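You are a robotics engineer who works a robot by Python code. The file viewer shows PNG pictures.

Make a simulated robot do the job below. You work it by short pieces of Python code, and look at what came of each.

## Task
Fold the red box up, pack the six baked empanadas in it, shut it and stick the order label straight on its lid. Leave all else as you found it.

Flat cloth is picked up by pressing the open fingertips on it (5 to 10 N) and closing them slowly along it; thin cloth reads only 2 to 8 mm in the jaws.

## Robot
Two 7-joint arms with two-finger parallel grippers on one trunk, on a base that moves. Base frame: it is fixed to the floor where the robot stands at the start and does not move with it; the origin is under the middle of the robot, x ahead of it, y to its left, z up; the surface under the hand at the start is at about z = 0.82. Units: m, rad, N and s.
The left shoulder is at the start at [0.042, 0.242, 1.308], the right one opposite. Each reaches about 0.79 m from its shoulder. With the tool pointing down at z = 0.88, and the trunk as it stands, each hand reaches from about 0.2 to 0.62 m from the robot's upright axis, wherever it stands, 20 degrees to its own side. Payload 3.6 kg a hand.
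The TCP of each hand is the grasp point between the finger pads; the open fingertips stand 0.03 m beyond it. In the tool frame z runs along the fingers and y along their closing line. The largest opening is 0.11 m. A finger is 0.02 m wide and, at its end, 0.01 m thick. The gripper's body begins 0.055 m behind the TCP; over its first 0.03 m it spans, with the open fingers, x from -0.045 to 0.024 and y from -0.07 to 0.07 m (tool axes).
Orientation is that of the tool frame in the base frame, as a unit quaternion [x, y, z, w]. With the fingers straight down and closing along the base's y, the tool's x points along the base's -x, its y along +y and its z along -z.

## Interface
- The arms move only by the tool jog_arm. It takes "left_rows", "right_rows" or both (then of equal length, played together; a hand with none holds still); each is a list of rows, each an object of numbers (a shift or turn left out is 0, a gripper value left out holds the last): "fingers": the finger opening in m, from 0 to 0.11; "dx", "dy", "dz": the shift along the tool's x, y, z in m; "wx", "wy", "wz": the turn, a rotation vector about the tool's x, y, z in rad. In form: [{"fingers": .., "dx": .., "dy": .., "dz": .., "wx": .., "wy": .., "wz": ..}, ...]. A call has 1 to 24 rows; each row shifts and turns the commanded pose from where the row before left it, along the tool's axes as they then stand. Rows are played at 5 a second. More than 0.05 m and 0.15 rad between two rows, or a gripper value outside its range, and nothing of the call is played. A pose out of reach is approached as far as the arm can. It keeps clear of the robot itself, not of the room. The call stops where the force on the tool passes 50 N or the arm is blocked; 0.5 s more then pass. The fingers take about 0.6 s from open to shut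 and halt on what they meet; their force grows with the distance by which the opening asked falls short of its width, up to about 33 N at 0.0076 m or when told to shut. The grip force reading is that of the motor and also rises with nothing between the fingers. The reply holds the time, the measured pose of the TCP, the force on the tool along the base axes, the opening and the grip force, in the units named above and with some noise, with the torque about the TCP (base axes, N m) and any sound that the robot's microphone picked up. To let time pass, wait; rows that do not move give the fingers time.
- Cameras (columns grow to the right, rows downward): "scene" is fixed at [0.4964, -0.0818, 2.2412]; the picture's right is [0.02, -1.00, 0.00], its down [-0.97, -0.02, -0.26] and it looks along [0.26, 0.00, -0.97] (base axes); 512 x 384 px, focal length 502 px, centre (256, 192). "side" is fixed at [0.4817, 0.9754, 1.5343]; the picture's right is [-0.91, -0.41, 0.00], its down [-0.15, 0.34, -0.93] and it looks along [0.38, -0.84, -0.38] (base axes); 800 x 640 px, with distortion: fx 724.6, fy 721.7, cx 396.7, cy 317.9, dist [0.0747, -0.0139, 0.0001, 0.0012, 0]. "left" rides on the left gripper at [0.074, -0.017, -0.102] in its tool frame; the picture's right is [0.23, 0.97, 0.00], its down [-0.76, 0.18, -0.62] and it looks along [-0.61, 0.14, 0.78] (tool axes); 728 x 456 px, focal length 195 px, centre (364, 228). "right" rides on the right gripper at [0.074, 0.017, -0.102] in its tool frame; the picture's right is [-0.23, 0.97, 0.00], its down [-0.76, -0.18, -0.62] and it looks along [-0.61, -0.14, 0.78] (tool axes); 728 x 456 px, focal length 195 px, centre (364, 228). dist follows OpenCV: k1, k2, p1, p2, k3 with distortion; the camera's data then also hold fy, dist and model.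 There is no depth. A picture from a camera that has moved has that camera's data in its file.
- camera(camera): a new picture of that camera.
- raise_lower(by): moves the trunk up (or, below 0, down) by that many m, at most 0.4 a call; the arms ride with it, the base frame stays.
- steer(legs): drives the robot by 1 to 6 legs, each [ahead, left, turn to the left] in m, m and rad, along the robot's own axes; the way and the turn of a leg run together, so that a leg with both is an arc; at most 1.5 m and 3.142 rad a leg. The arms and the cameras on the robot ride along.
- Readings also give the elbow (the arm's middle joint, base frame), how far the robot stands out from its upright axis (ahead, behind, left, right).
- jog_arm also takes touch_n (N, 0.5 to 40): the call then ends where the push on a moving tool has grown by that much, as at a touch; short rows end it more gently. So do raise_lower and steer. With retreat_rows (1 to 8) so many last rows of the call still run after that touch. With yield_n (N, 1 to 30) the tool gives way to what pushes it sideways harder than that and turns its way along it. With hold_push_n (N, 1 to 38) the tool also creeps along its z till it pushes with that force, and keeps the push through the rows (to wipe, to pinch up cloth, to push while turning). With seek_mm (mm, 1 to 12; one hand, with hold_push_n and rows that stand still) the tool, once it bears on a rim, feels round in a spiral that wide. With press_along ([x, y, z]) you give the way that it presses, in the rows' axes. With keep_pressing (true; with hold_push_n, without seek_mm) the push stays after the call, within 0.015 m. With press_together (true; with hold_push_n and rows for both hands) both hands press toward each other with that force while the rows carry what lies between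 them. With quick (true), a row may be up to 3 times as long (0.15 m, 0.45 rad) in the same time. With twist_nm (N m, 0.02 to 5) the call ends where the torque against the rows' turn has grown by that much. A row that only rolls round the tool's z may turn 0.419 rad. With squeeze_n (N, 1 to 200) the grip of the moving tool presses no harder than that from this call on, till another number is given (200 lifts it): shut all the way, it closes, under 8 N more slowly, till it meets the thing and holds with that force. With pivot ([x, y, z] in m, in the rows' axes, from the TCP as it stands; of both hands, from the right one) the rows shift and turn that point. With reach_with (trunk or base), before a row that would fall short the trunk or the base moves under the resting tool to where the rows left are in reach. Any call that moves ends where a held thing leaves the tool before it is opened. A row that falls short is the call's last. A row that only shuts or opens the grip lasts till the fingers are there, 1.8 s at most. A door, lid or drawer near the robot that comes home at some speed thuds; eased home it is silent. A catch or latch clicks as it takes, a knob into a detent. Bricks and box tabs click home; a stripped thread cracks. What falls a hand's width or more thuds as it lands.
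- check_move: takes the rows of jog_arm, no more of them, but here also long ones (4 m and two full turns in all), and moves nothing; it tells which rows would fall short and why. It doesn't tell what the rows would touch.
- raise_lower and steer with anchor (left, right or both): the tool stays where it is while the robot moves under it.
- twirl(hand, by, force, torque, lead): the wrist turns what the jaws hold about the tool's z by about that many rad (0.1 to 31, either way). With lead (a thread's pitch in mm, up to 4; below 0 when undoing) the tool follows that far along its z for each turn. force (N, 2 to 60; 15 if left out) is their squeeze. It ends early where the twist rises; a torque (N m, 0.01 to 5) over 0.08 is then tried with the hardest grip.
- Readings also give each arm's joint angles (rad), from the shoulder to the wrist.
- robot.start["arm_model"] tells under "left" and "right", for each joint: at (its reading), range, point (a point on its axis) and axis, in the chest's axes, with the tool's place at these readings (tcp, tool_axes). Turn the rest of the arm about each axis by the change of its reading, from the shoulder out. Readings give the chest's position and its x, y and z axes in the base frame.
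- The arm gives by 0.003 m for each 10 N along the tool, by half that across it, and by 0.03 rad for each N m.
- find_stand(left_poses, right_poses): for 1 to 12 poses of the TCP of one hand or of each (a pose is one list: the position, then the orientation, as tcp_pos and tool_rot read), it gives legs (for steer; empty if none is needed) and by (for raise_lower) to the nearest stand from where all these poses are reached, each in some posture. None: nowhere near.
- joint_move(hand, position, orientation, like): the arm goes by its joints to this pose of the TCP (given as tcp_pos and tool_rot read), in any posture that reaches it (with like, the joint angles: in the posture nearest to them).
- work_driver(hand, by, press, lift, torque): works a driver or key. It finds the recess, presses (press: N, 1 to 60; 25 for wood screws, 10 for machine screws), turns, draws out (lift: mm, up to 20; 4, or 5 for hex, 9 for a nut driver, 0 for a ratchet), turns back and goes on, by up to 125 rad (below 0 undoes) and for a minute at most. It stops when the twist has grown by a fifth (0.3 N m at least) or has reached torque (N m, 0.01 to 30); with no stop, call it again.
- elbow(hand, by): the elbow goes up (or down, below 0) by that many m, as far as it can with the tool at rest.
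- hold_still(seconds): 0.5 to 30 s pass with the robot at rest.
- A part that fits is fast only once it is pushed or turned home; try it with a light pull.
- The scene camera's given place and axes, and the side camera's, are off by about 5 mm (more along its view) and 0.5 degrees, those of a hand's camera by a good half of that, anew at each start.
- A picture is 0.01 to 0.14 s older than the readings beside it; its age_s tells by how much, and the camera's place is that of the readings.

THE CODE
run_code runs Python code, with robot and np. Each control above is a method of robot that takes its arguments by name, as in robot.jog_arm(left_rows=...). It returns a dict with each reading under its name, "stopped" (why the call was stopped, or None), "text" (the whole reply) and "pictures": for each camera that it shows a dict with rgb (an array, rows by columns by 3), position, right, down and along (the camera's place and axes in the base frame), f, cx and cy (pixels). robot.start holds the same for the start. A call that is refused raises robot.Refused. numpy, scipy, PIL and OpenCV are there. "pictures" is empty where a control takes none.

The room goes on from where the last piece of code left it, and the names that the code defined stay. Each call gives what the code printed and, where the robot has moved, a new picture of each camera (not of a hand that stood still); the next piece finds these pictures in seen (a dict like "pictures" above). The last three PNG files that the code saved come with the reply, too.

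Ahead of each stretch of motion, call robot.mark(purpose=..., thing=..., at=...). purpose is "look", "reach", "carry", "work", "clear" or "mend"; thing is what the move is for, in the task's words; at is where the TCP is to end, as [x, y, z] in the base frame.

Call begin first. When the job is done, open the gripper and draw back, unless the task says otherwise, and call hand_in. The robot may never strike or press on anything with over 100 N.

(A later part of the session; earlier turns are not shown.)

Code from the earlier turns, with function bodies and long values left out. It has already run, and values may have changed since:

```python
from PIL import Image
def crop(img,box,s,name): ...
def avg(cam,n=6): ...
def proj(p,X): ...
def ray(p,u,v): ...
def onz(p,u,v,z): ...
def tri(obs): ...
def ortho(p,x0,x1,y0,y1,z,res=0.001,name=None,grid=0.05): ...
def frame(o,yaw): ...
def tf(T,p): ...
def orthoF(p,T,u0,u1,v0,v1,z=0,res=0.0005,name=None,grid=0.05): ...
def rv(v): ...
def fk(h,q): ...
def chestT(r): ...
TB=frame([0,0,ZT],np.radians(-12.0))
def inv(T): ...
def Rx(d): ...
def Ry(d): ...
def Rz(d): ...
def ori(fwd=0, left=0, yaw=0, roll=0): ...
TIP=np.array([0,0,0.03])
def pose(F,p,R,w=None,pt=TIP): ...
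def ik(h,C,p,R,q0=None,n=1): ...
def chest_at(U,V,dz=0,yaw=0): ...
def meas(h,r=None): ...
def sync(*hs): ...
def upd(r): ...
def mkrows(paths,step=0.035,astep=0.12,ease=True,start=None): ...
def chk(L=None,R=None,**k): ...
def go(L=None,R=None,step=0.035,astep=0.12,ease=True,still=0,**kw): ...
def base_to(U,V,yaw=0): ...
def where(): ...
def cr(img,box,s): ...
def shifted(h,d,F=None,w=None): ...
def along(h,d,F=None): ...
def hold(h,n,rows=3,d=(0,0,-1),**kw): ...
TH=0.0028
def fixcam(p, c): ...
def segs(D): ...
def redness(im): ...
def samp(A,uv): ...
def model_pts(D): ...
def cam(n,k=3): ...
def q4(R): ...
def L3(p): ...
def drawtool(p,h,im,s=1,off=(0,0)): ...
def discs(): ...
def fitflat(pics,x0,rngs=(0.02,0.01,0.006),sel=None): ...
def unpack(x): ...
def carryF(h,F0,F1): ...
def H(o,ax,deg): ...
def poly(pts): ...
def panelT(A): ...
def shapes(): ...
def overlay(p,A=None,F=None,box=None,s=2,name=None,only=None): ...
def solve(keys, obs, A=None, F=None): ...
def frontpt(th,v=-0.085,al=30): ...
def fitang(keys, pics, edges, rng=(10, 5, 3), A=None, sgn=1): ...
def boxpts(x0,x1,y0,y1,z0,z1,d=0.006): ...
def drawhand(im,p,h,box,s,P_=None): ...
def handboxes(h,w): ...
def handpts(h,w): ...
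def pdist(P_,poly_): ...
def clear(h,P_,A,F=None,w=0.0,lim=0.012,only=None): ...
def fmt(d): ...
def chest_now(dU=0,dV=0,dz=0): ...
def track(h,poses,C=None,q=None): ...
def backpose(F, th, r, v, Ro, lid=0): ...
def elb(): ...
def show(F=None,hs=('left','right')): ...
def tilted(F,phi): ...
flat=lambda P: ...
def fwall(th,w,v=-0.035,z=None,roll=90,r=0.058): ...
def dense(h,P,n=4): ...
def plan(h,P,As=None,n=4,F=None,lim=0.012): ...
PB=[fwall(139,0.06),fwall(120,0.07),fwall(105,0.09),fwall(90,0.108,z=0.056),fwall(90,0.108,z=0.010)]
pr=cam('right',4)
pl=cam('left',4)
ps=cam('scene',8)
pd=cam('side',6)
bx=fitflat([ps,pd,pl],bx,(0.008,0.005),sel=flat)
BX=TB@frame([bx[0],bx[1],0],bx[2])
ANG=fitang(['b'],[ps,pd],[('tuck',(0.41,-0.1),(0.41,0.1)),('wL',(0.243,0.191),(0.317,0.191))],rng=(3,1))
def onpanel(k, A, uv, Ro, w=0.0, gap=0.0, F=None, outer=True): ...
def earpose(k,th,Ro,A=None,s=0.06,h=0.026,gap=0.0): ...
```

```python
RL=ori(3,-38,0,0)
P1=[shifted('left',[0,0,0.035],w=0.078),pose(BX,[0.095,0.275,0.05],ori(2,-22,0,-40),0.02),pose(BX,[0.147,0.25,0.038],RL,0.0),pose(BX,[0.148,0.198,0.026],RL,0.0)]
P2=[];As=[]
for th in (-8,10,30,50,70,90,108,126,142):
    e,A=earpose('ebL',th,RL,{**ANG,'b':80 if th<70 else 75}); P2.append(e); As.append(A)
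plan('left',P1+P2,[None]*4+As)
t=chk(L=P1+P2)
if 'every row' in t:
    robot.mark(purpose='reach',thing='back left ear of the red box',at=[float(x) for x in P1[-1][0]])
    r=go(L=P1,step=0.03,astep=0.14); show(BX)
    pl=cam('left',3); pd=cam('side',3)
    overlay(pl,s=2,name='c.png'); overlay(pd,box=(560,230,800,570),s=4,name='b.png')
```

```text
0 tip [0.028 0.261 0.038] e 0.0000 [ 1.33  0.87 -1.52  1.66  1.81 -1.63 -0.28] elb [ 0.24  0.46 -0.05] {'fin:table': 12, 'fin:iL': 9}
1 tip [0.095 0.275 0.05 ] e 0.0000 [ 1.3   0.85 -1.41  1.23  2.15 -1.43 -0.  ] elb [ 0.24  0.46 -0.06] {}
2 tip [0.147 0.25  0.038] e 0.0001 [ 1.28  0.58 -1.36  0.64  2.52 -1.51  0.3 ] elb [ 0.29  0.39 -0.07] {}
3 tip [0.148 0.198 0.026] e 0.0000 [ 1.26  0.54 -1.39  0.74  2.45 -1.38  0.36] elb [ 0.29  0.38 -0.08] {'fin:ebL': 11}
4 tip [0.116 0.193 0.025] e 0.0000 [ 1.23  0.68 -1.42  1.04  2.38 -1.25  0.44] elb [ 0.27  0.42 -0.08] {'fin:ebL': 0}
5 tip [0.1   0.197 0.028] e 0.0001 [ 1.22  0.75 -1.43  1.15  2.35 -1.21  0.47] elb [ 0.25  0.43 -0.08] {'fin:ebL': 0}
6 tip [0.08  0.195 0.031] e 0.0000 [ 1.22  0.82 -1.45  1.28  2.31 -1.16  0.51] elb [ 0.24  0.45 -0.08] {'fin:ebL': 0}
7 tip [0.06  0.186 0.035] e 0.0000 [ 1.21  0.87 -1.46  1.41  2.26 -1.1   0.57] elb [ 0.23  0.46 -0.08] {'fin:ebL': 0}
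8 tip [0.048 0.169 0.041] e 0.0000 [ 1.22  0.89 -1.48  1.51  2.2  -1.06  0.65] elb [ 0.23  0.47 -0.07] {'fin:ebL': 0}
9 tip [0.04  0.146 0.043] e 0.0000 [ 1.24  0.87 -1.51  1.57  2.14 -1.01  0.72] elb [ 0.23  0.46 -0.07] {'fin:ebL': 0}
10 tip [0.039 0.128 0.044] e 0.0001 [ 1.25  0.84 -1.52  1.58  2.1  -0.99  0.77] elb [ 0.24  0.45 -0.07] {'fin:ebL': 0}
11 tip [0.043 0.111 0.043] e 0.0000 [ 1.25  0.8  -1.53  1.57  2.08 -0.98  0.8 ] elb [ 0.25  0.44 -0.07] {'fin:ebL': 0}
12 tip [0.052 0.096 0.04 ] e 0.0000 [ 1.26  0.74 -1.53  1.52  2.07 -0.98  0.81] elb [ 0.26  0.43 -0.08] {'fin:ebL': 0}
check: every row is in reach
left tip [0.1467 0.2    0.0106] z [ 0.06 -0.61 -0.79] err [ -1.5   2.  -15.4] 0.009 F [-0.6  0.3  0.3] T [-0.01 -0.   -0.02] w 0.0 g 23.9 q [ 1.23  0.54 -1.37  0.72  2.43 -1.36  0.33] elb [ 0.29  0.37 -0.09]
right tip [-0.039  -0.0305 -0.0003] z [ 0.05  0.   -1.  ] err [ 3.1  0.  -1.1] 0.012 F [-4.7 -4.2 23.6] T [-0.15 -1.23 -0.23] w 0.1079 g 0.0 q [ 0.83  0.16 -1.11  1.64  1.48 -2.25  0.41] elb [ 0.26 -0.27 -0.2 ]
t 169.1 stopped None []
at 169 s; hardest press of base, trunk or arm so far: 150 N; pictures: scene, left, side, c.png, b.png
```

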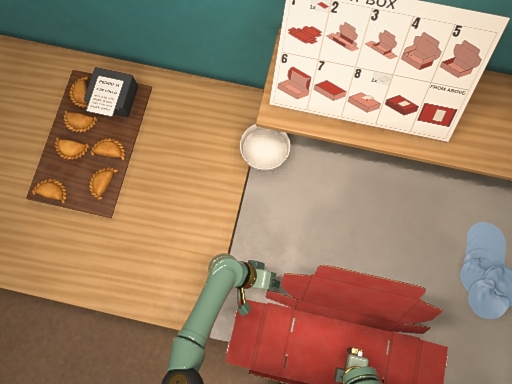

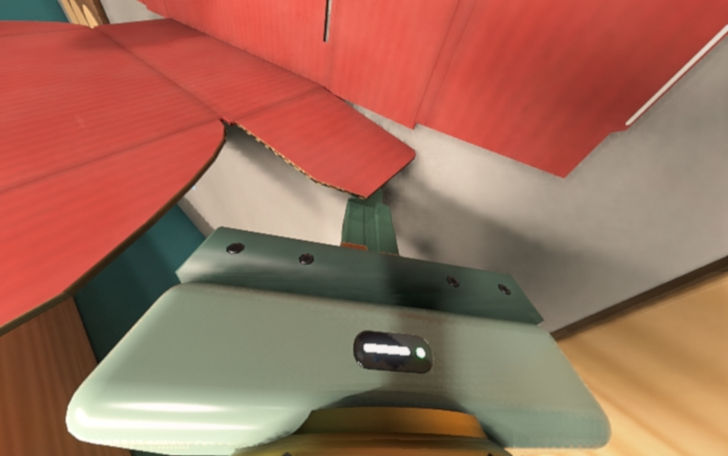

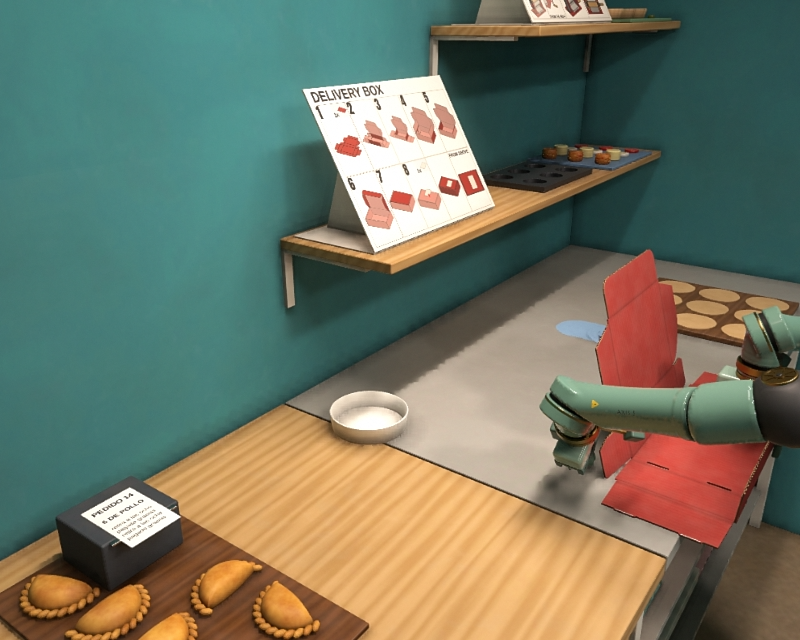

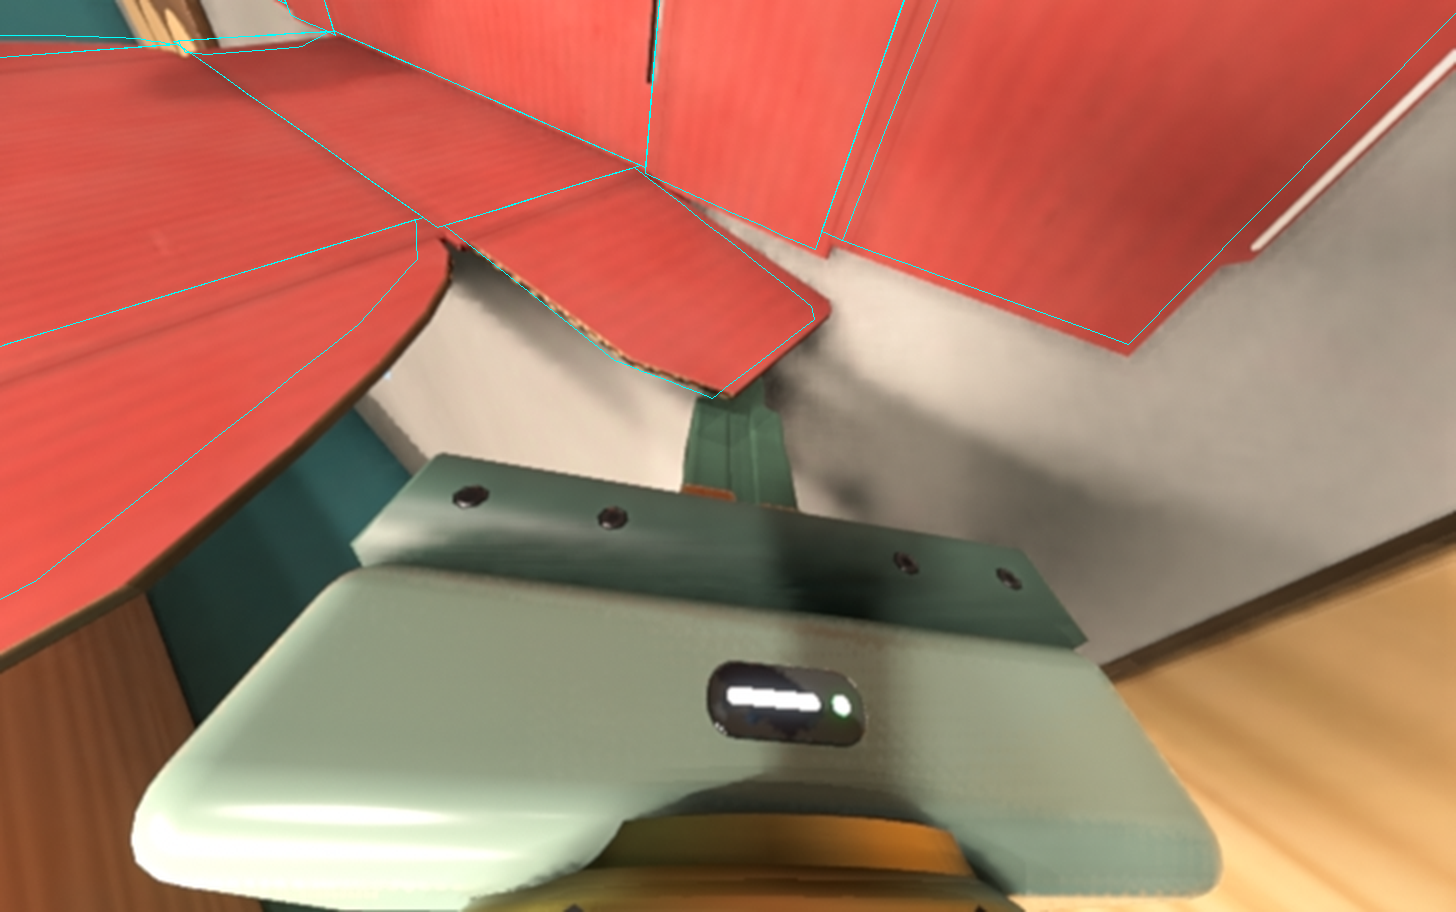

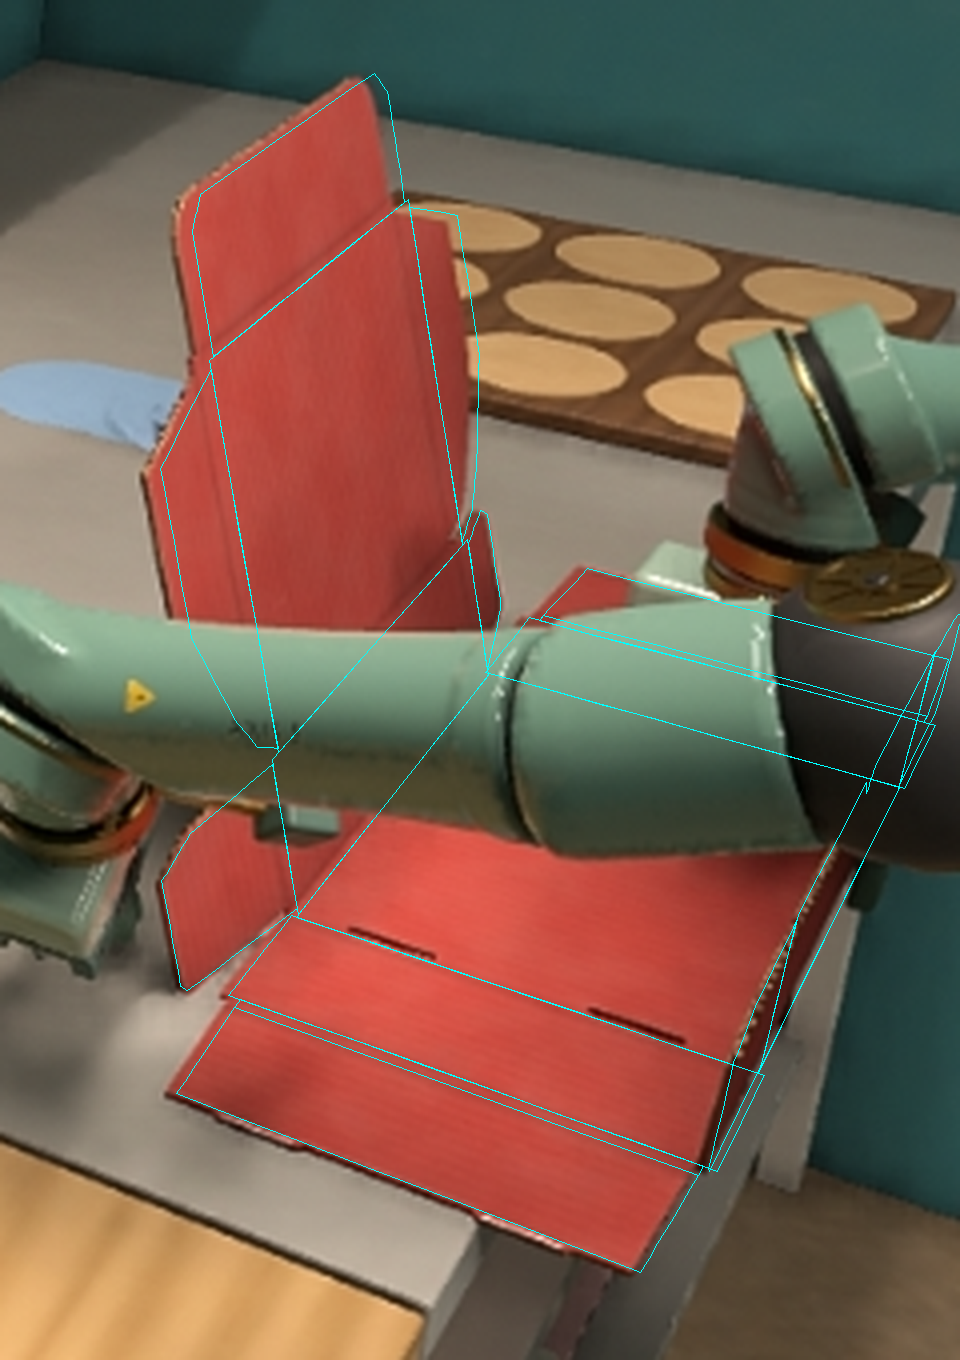

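```python
sync('left')
ps=cam('scene',8); pd=cam('side',6); pl=cam('left',4)
bx=fitflat([ps,pd,pl],bx,(0.008,0.005),sel=flat); BX=TB@frame([bx[0],bx[1],0],bx[2])
ANG=fitang(['b'],[ps,pd],[('tuck',(0.41,-0.1),(0.41,0.1)),('wL',(0.243,0.191),(0.317,0.191))],rng=(4,1))
P2=[];As=[]
for th in (-8,10,30,50,70,90,108,126,142):
    e,A=earpose('ebL',th,RL,{**ANG,'b':78 if th<70 else 74}); P2.append(e); As.append(A)
robot.mark(purpose='work',thing='back left ear of the red box',at=[float(x) for x in P2[-1][0]])
r=go(L=P2,step=0.016); show(BX)
pl=cam('left',3); pd=cam('side',3); ps=cam('scene',3)
overlay(pl,As[-1],s=2,name='c.png'); overlay(pd,As[-1],box=(560,230,800,570),s=4,name='b.png'); overlay(ps,As[-1],box=(200,240,480,384),s=5,name='a.png');
```

```text
fit [0.0374 0.1181] 0.03 [30, 30, 8] 0.16
{'b': 73.6}
left tip [0.0507 0.0968 0.0394] z [ 0.05 -0.61 -0.79] err [-1.7  0.7 -1.4] 0.005 F [-0.1 -0.5  1.1] T [ 0.02 -0.01  0.02] w 0.0 g 23.8 q [ 1.24  0.74 -1.5   1.52  2.06 -1.    0.82] elb [ 0.26  0.43 -0.08]
right tip [-0.0418 -0.0321 -0.0003] z [ 0.05  0.   -1.  ] err [ 3.2  0.1 -1.1] 0.012 F [-4.2 -2.3 22.6] T [-0.07 -1.26 -0.14] w 0.1079 g 0.1 q [ 0.83  0.16 -1.11  1.64  1.48 -2.25  0.41] elb [ 0.26 -0.27 -0.2 ]
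t 172.0 stopped None []
at 172 s; hardest press of base, trunk or arm so far: 150 N; pictures: scene, left, side, c.png, b.png, a.png
```

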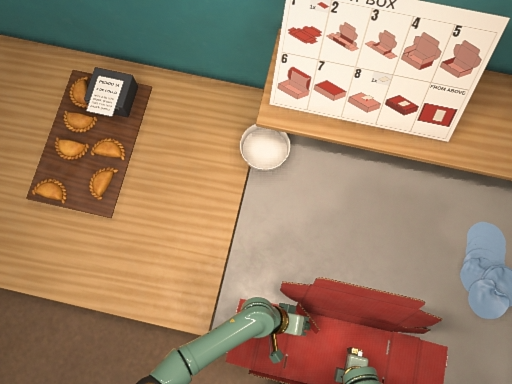

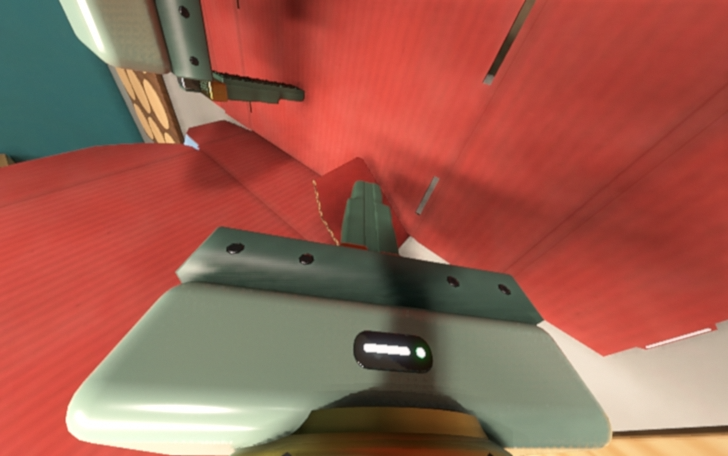

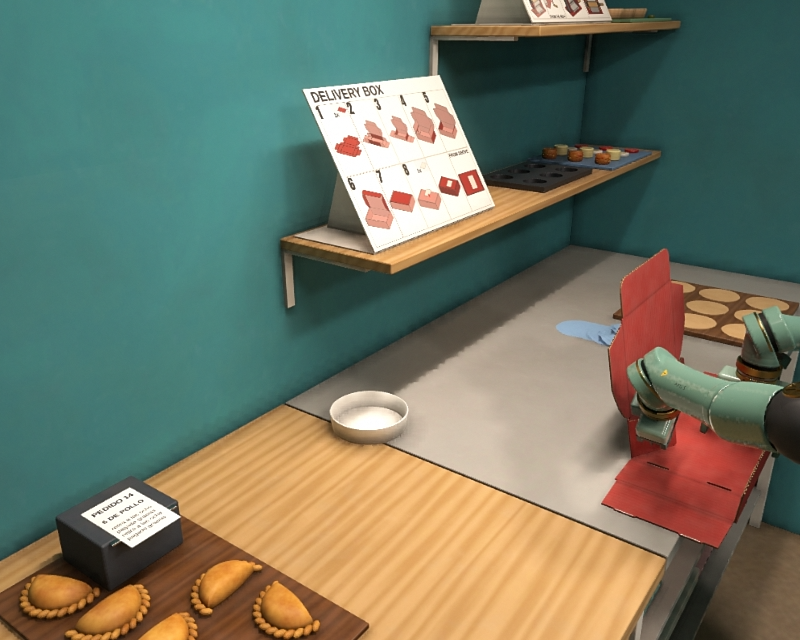

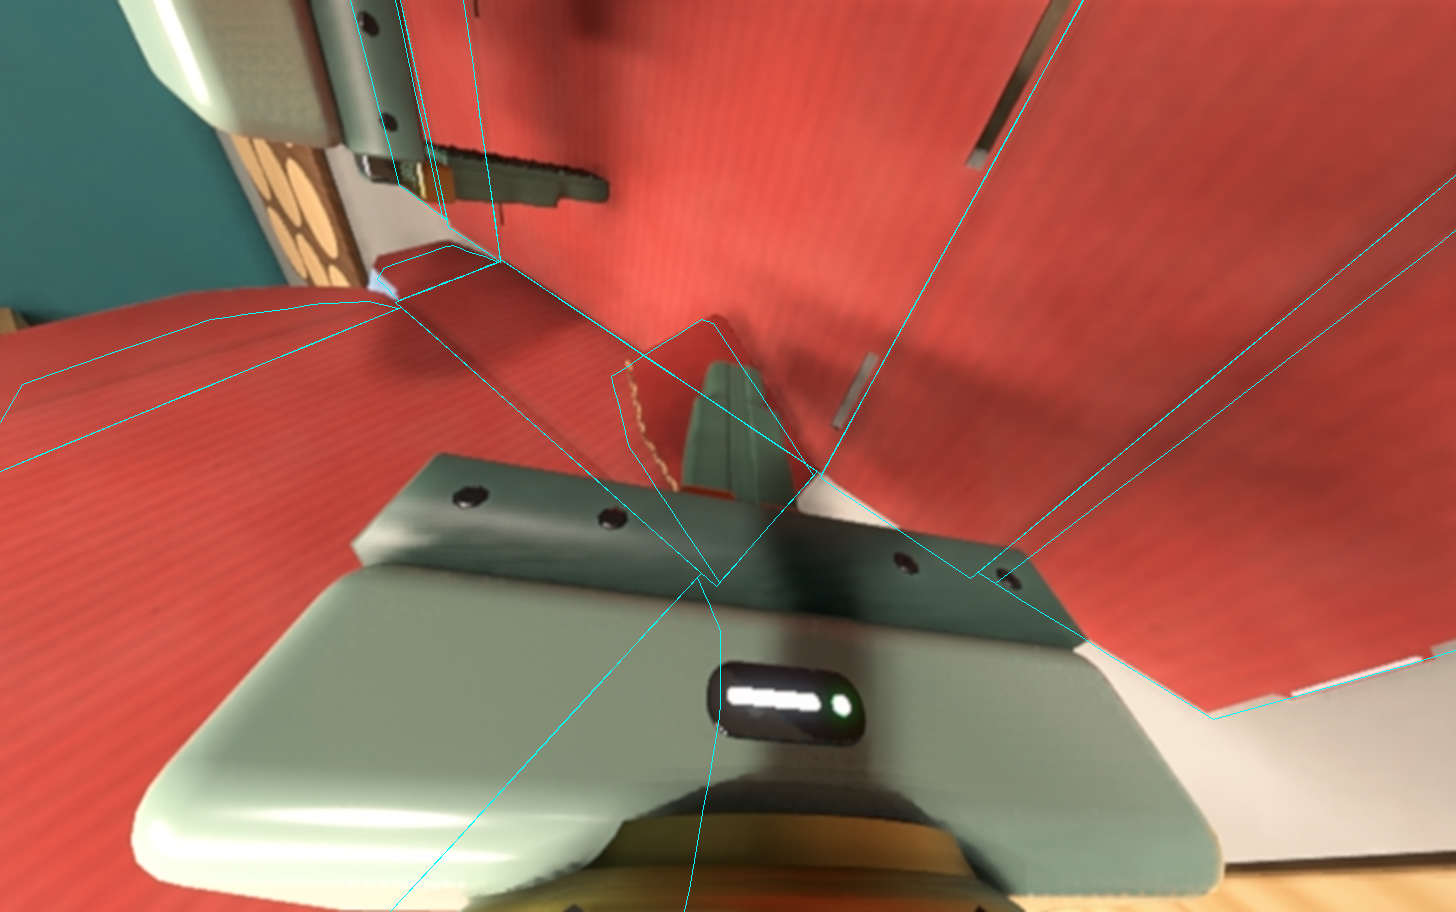

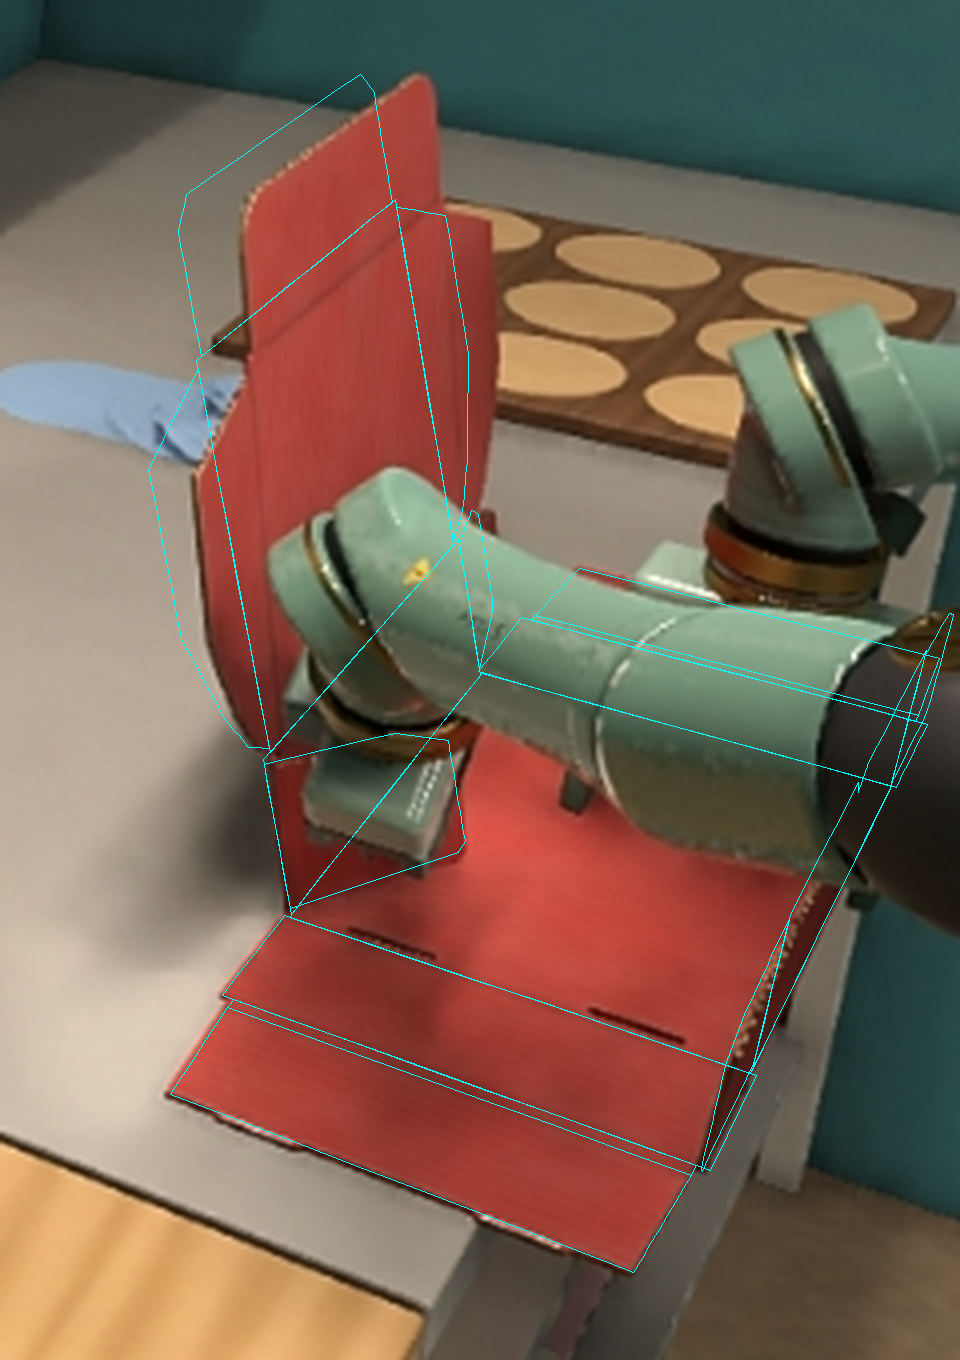

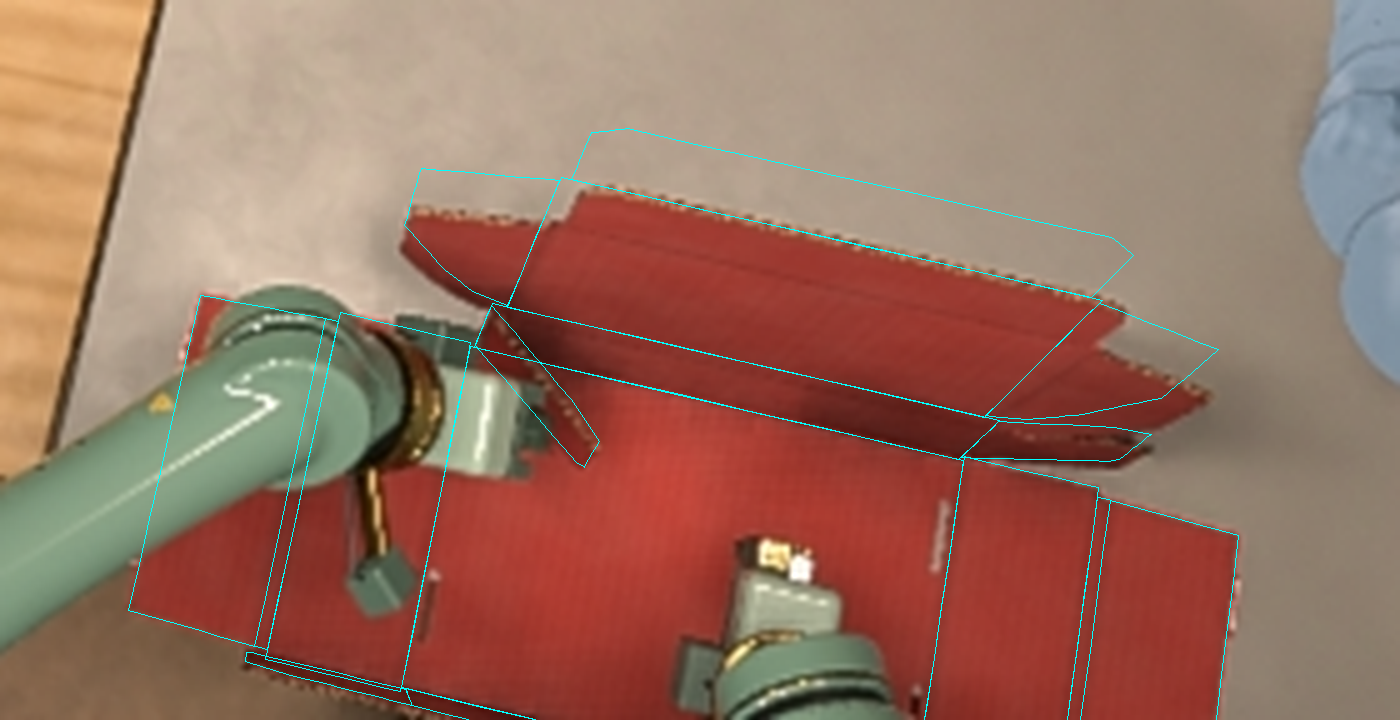

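```python
ANG['f']=87
RF=ori(8,-38,0,0)
P1=[earpose('ebL',th,RL,{**ANG,'b':76},gap=g)[0] for th,g in ((115,0.002),(85,0.006))]+[pose(BX,[0.0,0.195,0.045],ori(5,-38)),pose(BX,[-0.06,0.243,0.04],RF),pose(BX,[-0.108,0.243,0.035],RF),pose(BX,[-0.12,0.2,0.03],RF)]
P2=[];As=[]
for th in (0,15,33,51,70,90,108,126,143):
    e,A=earpose('efL',th,RF,{**ANG,'f':89}); P2.append(e); As.append(A)
ANG['ebL']=78
plan('left',P1+P2,[{**ANG,'ebL':115},{**ANG,'ebL':85}]+[None]*4+[{**A,'ebL':78} for A in As])
t=chk(L=P1+P2)
if 'every row' in t:
    robot.mark(purpose='reach',thing='front left ear of the red box',at=[float(x) for x in P1[-1][0]])
    r=go(L=P1,step=0.03,astep=0.14); show(BX)
    pl=cam('left',3); pd=cam('side',3); ps=cam('scene',4)
    overlay(pl,s=2,name='c.png'); overlay(pd,box=(560,230,800,570),s=4,name='b.png'); overlay(ps,box=(200,240,480,384),s=5,name='a.png')
```

```text
0 tip [0.038 0.123 0.043] e 0.0001 [ 1.23  0.83 -1.49  1.58  2.08 -1.    0.79] elb [ 0.24  0.45 -0.08] {'fin:ebL': 3}
1 tip [0.041 0.158 0.042] e 0.0000 [ 1.21  0.89 -1.47  1.55  2.16 -1.05  0.69] elb [ 0.23  0.47 -0.07] {'fin:ebL': 6}
2 tip [0.    0.195 0.045] e 0.0000 [ 1.16  1.08 -1.46  1.73  2.12 -0.97  0.66] elb [ 0.18  0.5  -0.07] {'fin:ebL': 4}
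3 tip [-0.06   0.243  0.04 ] e 0.0000 [ 1.04  1.32 -1.46  1.92  2.09 -0.82  0.52] elb [ 0.11  0.54 -0.05] {}
4 tip [-0.108  0.243  0.035] e 0.0000 [ 0.98  1.42 -1.5   2.06  2.   -0.7   0.5 ] elb [ 0.08  0.55 -0.04] {}
5 tip [-0.12  0.2   0.03] e 0.0000 [ 0.98  1.36 -1.53  2.16  1.73 -0.65  0.76] elb [ 0.1   0.54 -0.05] {'fin:efL': 6}
6 tip [-0.104  0.195  0.029] e 0.0000 [ 0.99  1.31 -1.52  2.11  1.75 -0.67  0.78] elb [ 0.11  0.54 -0.06] {'fin:efL': 0}
7 tip [-0.09   0.197  0.029] e 0.0001 [ 1.01  1.29 -1.51  2.06  1.8  -0.7   0.75] elb [ 0.12  0.53 -0.06] {'fin:efL': 0}
8 tip [-0.071  0.193  0.029] e 0.0001 [ 1.03  1.24 -1.5   2.01  1.84 -0.73  0.75] elb [ 0.13  0.53 -0.06] {'fin:efL': 0}
9 tip [-0.054  0.184  0.029] e 0.0001 [ 1.06  1.18 -1.49  1.96  1.85 -0.76  0.77] elb [ 0.15  0.52 -0.07] {'fin:efL': 0}
10 tip [-0.039  0.167  0.03 ] e 0.0001 [ 1.08  1.12 -1.49  1.93  1.83 -0.78  0.83] elb [ 0.16  0.51 -0.07] {'fin:efL': 0}
11 tip [-0.031  0.146  0.03 ] e 0.0001 [ 1.1   1.06 -1.5   1.91  1.77 -0.78  0.91] elb [ 0.18  0.5  -0.08] {'fin:efL': 0}
12 tip [-0.03  0.13  0.03] e 0.0001 [ 1.11  1.02 -1.51  1.92  1.72 -0.78  0.98] elb [ 0.19  0.49 -0.08] {'fin:efL': 0}
13 tip [-0.034  0.112  0.03 ] e 0.0000 [ 1.11  0.98 -1.52  1.94  1.64 -0.78  1.07] elb [ 0.2   0.49 -0.09] {'fin:efL': 0}
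14 tip [-0.043  0.097  0.03 ] e 0.0000 [ 1.11  0.96 -1.53  1.97  1.56 -0.78  1.16] elb [ 0.2   0.48 -0.09] {'fin:efL': 0}
check: every row is in reach
left tip [-0.1206  0.2006  0.0306] z [ 0.13 -0.61 -0.78] err [-0.4  0.6  0.7] 0.007 F [ 0.3  0.5 -0.6] T [0.01 0.   0.05] w 0.0 g 23.7 q [ 0.93  1.36 -1.47  2.16  1.74 -0.67  0.77] elb [ 0.1   0.54 -0.05]
right tip [-0.0419 -0.0321 -0.0003] z [ 0.05  0.   -1.  ] err [ 3.1  0.  -1.1] 0.012 F [-4.3 -3.4 24. ] T [-0.17 -1.21 -0.18] w 0.1082 g 0.0 q [ 0.83  0.16 -1.11  1.64  1.48 -2.25  0.41] elb [ 0.26 -0.27 -0.2 ]
t 174.6 stopped None []
at 175 s; hardest press of base, trunk or arm so far: 150 N; pictures: scene, left, side, c.png, b.png, a.png
```

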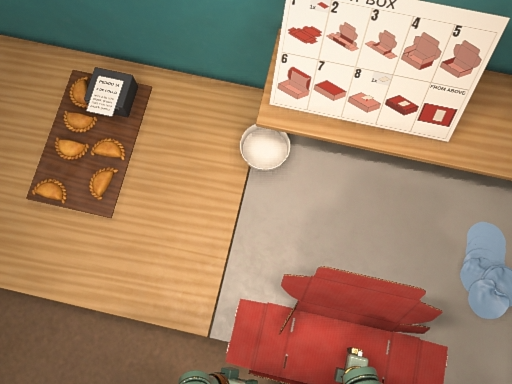

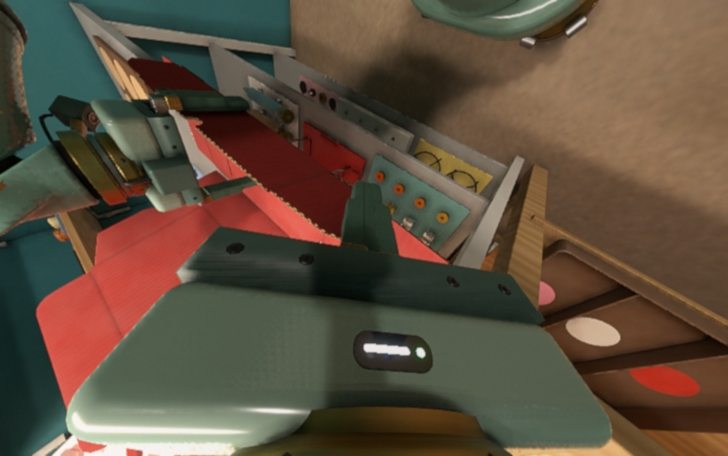

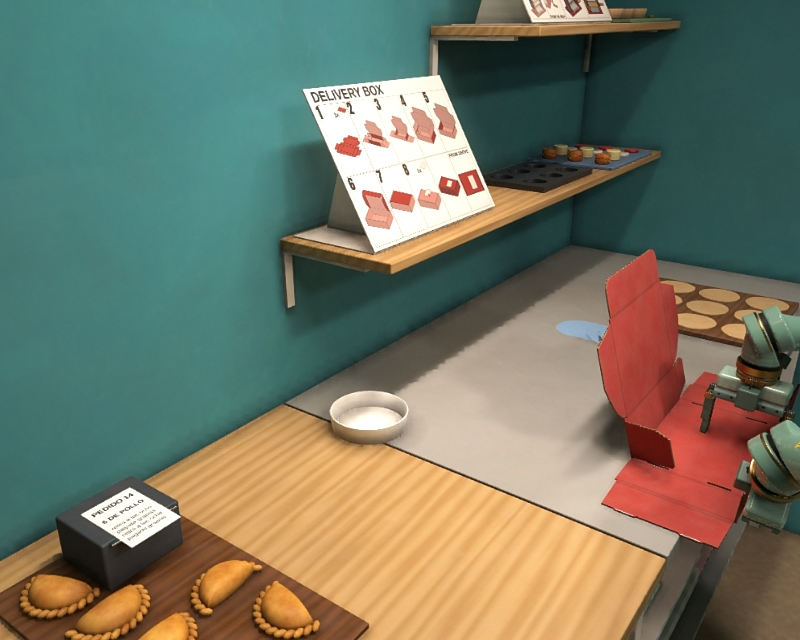

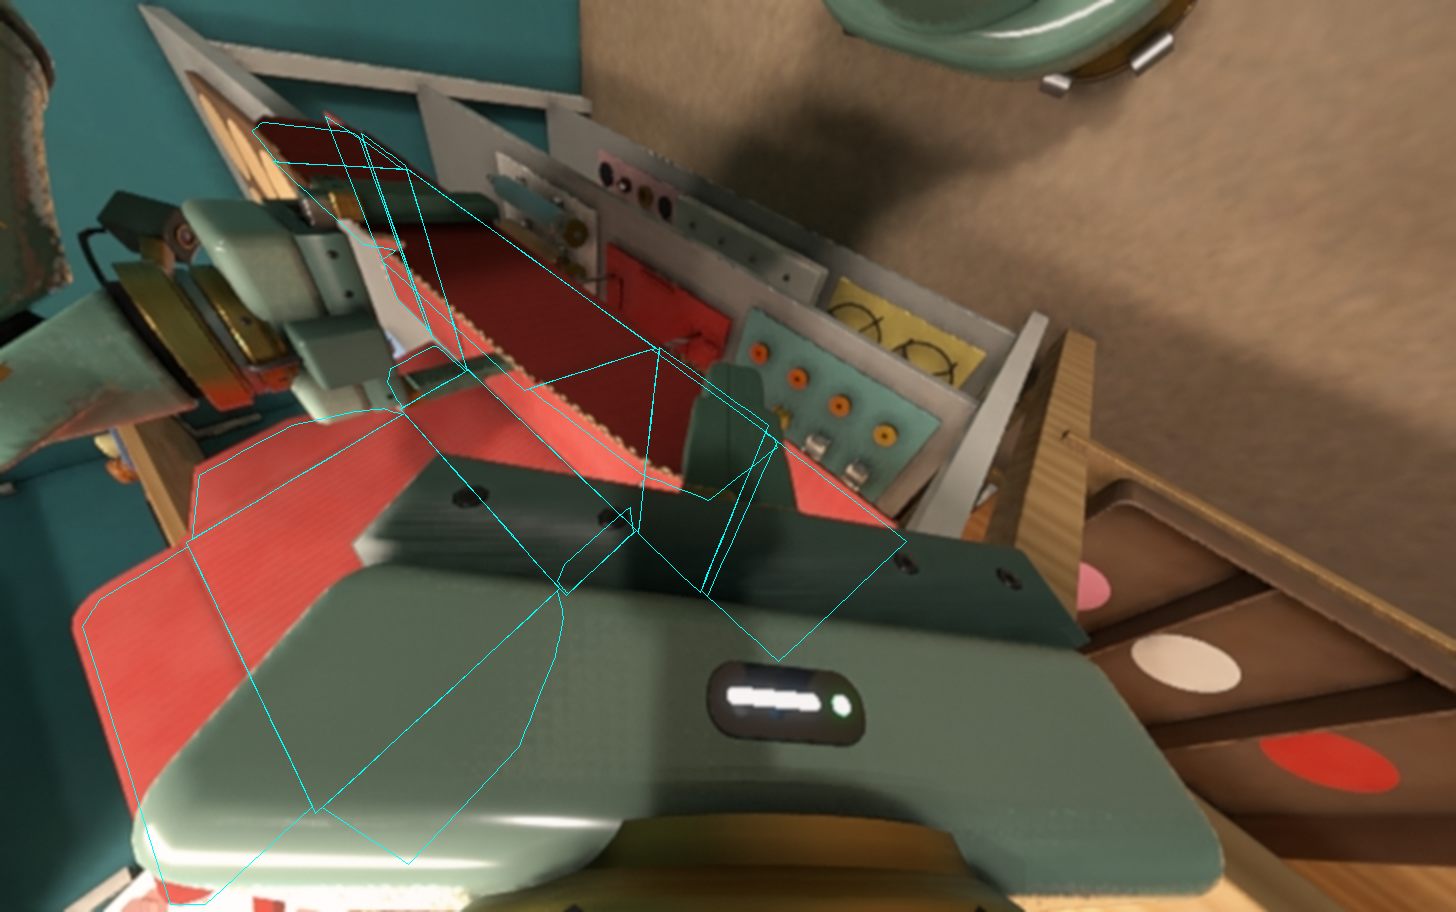

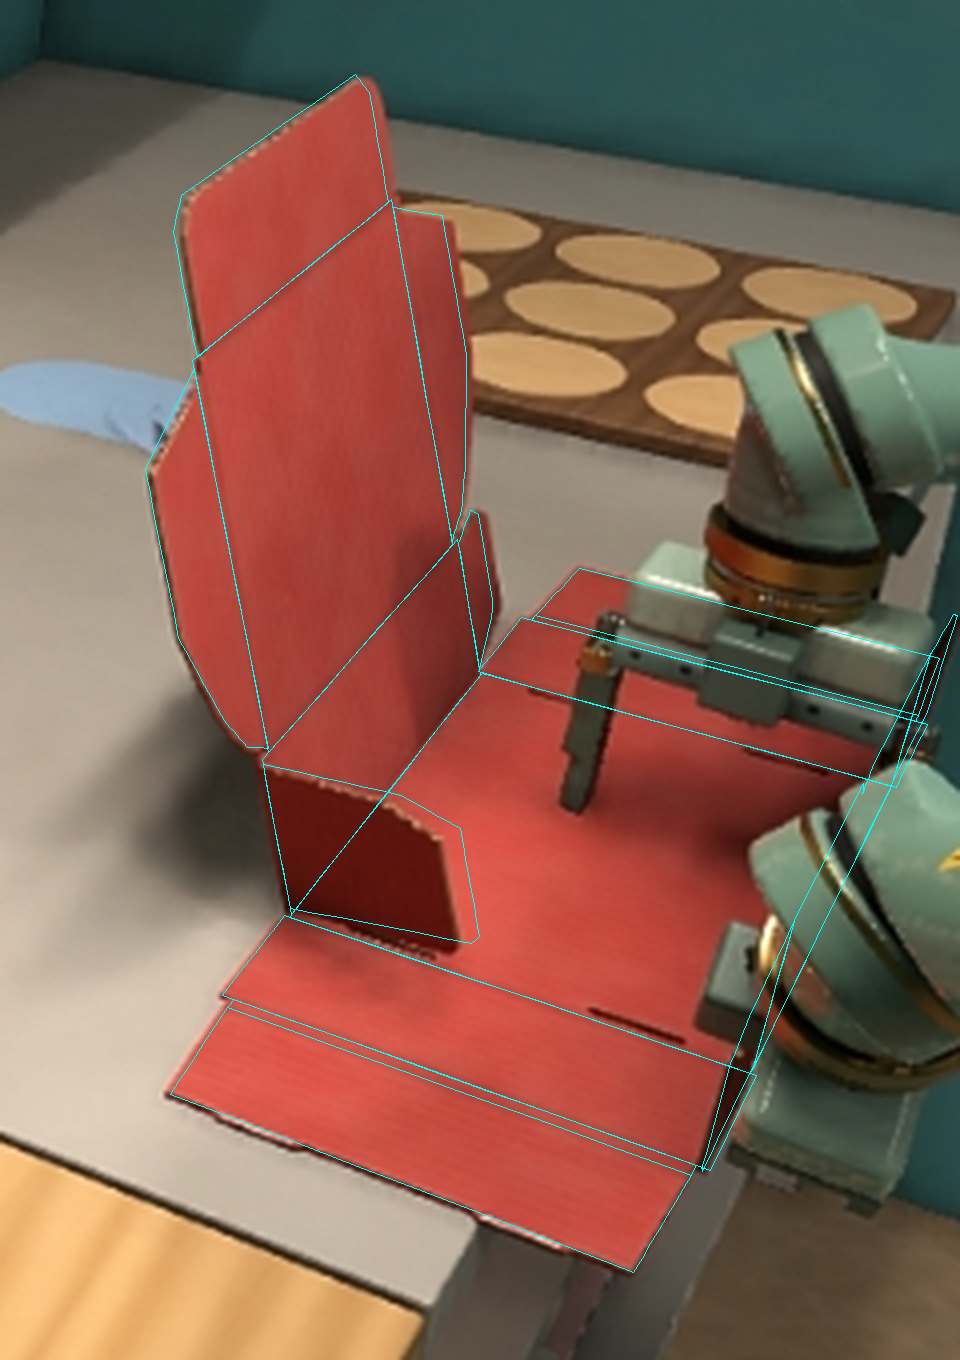

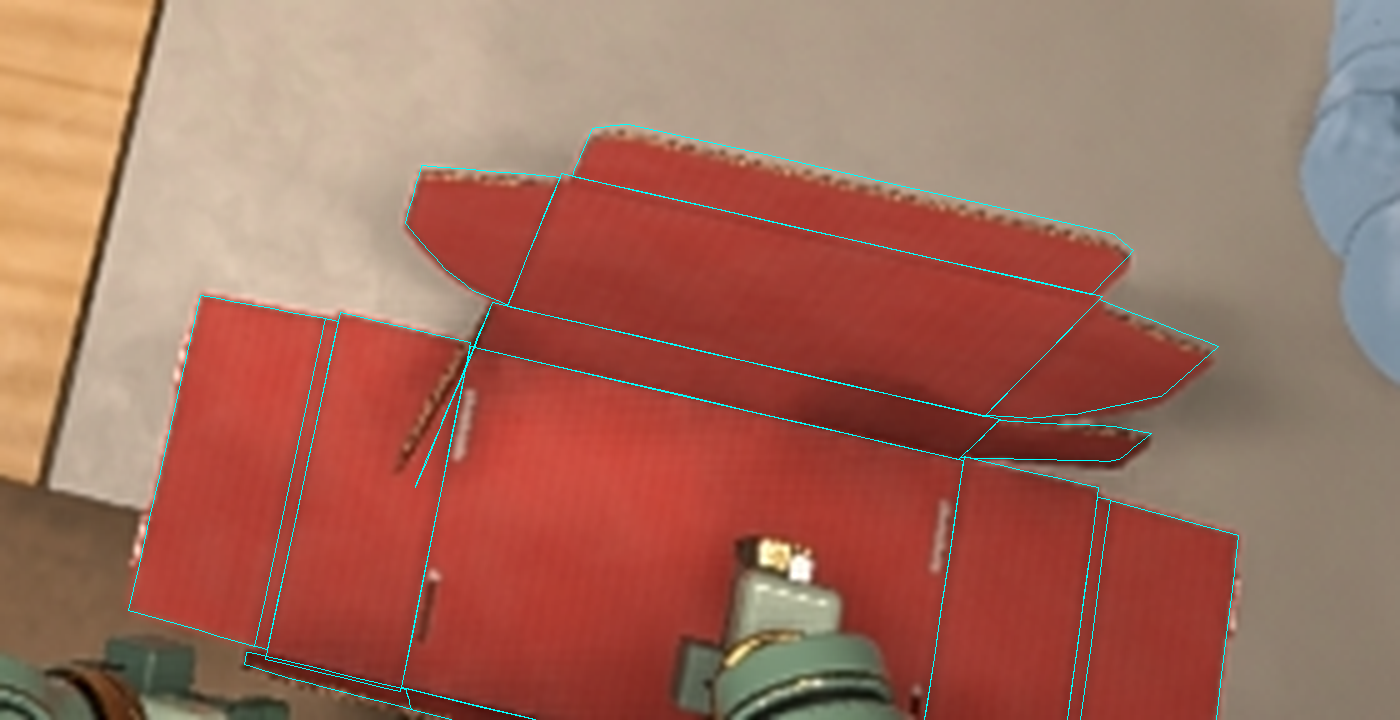

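```python
ANG['ebL']=70; ANG['b']=74.3
P2=[];As=[]
for th in (0,15,33,51,70,90,108,126,140):
    e,A=earpose('efL',th,ori(8-8*max(0,th-60)/80,-38),{**ANG,'f':88}); P2.append(e); As.append(A)
P3=[];A3=[]
for th in (153,165):
    e,A=earpose('efL',th,ori(0,-38),{**ANG,'f':87}); P3.append(e); A3.append(A)
plan('left',P2+P3,As+A3)
robot.mark(purpose='work',thing='front left ear of the red box',at=[float(x) for x in P3[-1][0]])
r=go(L=P2,step=0.016); show(BX,['left'])
r=go(L=P3,step=0.008,touch_n=4); show(BX)
pl=cam('left',3); pd=cam('side',3); ps=cam('scene',3)
overlay(pl,A3[-1],s=2,name='c.png'); overlay(pd,A3[-1],box=(560,230,800,570),s=4,name='b.png');
```

```text
0 tip [-0.105  0.195  0.028] e 0.0000 [ 0.94  1.31 -1.47  2.11  1.75 -0.69  0.78] elb [ 0.11  0.54 -0.06] {'fin:efL': 0}
1 tip [-0.09   0.197  0.029] e 0.0001 [ 0.96  1.29 -1.46  2.07  1.8  -0.71  0.76] elb [ 0.12  0.53 -0.06] {'fin:efL': 0}
2 tip [-0.072  0.193  0.029] e 0.0001 [ 0.99  1.24 -1.44  2.01  1.84 -0.75  0.75] elb [ 0.13  0.53 -0.07] {'fin:efL': 0}
3 tip [-0.054  0.184  0.03 ] e 0.0001 [ 1.01  1.18 -1.44  1.96  1.84 -0.78  0.78] elb [ 0.14  0.52 -0.07] {'fin:efL': 0}
4 tip [-0.04   0.167  0.031] e 0.0001 [ 1.04  1.11 -1.44  1.92  1.85 -0.83  0.82] elb [ 0.16  0.51 -0.08] {'fin:efL': 0}
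5 tip [-0.032  0.146  0.031] e 0.0001 [ 1.07  1.04 -1.45  1.88  1.86 -0.87  0.87] elb [ 0.18  0.5  -0.08] {'fin:efL': 0}
6 tip [-0.031  0.129  0.031] e 0.0000 [ 1.09  0.98 -1.46  1.86  1.88 -0.91  0.91] elb [ 0.2   0.49 -0.09] {'fin:efL': 0}
7 tip [-0.035  0.112  0.031] e 0.0000 [ 1.11  0.94 -1.47  1.85  1.87 -0.93  0.95] elb [ 0.21  0.48 -0.09] {'fin:efL': 0}
8 tip [-0.042  0.099  0.031] e 0.0000 [ 1.12  0.91 -1.48  1.86  1.86 -0.94  0.99] elb [ 0.21  0.47 -0.09] {'fin:efL': 0}
9 tip [-0.052  0.088  0.031] e 0.0001 [ 1.11  0.91 -1.5   1.9   1.81 -0.93  1.05] elb [ 0.21  0.47 -0.09] {'fin:efL': 0}
10 tip [-0.063  0.081  0.03 ] e 0.0001 [ 1.11  0.91 -1.51  1.94  1.75 -0.91  1.1 ] elb [ 0.21  0.47 -0.09] {'fin:efL': 0}
left tip [-0.042   0.0984  0.0311] z [-0.   -0.62 -0.79] err [-0.2 -0.2  0.5] 0.003 F [-0.3 -0.4 -1.3] T [ 0.05 -0.01  0.  ] w 0.0 g 23.4 q [ 1.17  0.92 -1.55  1.87  1.88 -0.91  0.98] elb [ 0.22  0.47 -0.08]
t 177.6 stopped None []
left tip [-0.0637  0.0803  0.03  ] z [-0.   -0.62 -0.78] err [-0.4 -0.3 -0.4] 0.008 F [-0.7 -0.6 -0.4] T [-0.02 -0.04 -0.02] w 0.0 g 23.9 q [ 1.16  0.91 -1.57  1.95  1.76 -0.87  1.1 ] elb [ 0.22  0.47 -0.08]
right tip [-0.0418 -0.0321 -0.0003] z [ 0.05  0.   -1.  ] err [ 3.2  0.1 -1.1] 0.012 F [-3.5 -3.2 24. ] T [-0.19 -1.29 -0.17] w 0.1083 g 0.0 q [ 0.83  0.16 -1.11  1.65  1.49 -2.26  0.42] elb [ 0.26 -0.26 -0.2 ]
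t 179.3 stopped None []
at 179 s; hardest press of base, trunk or arm so far: 150 N; pictures: scene, left, side, c.png, b.png
```

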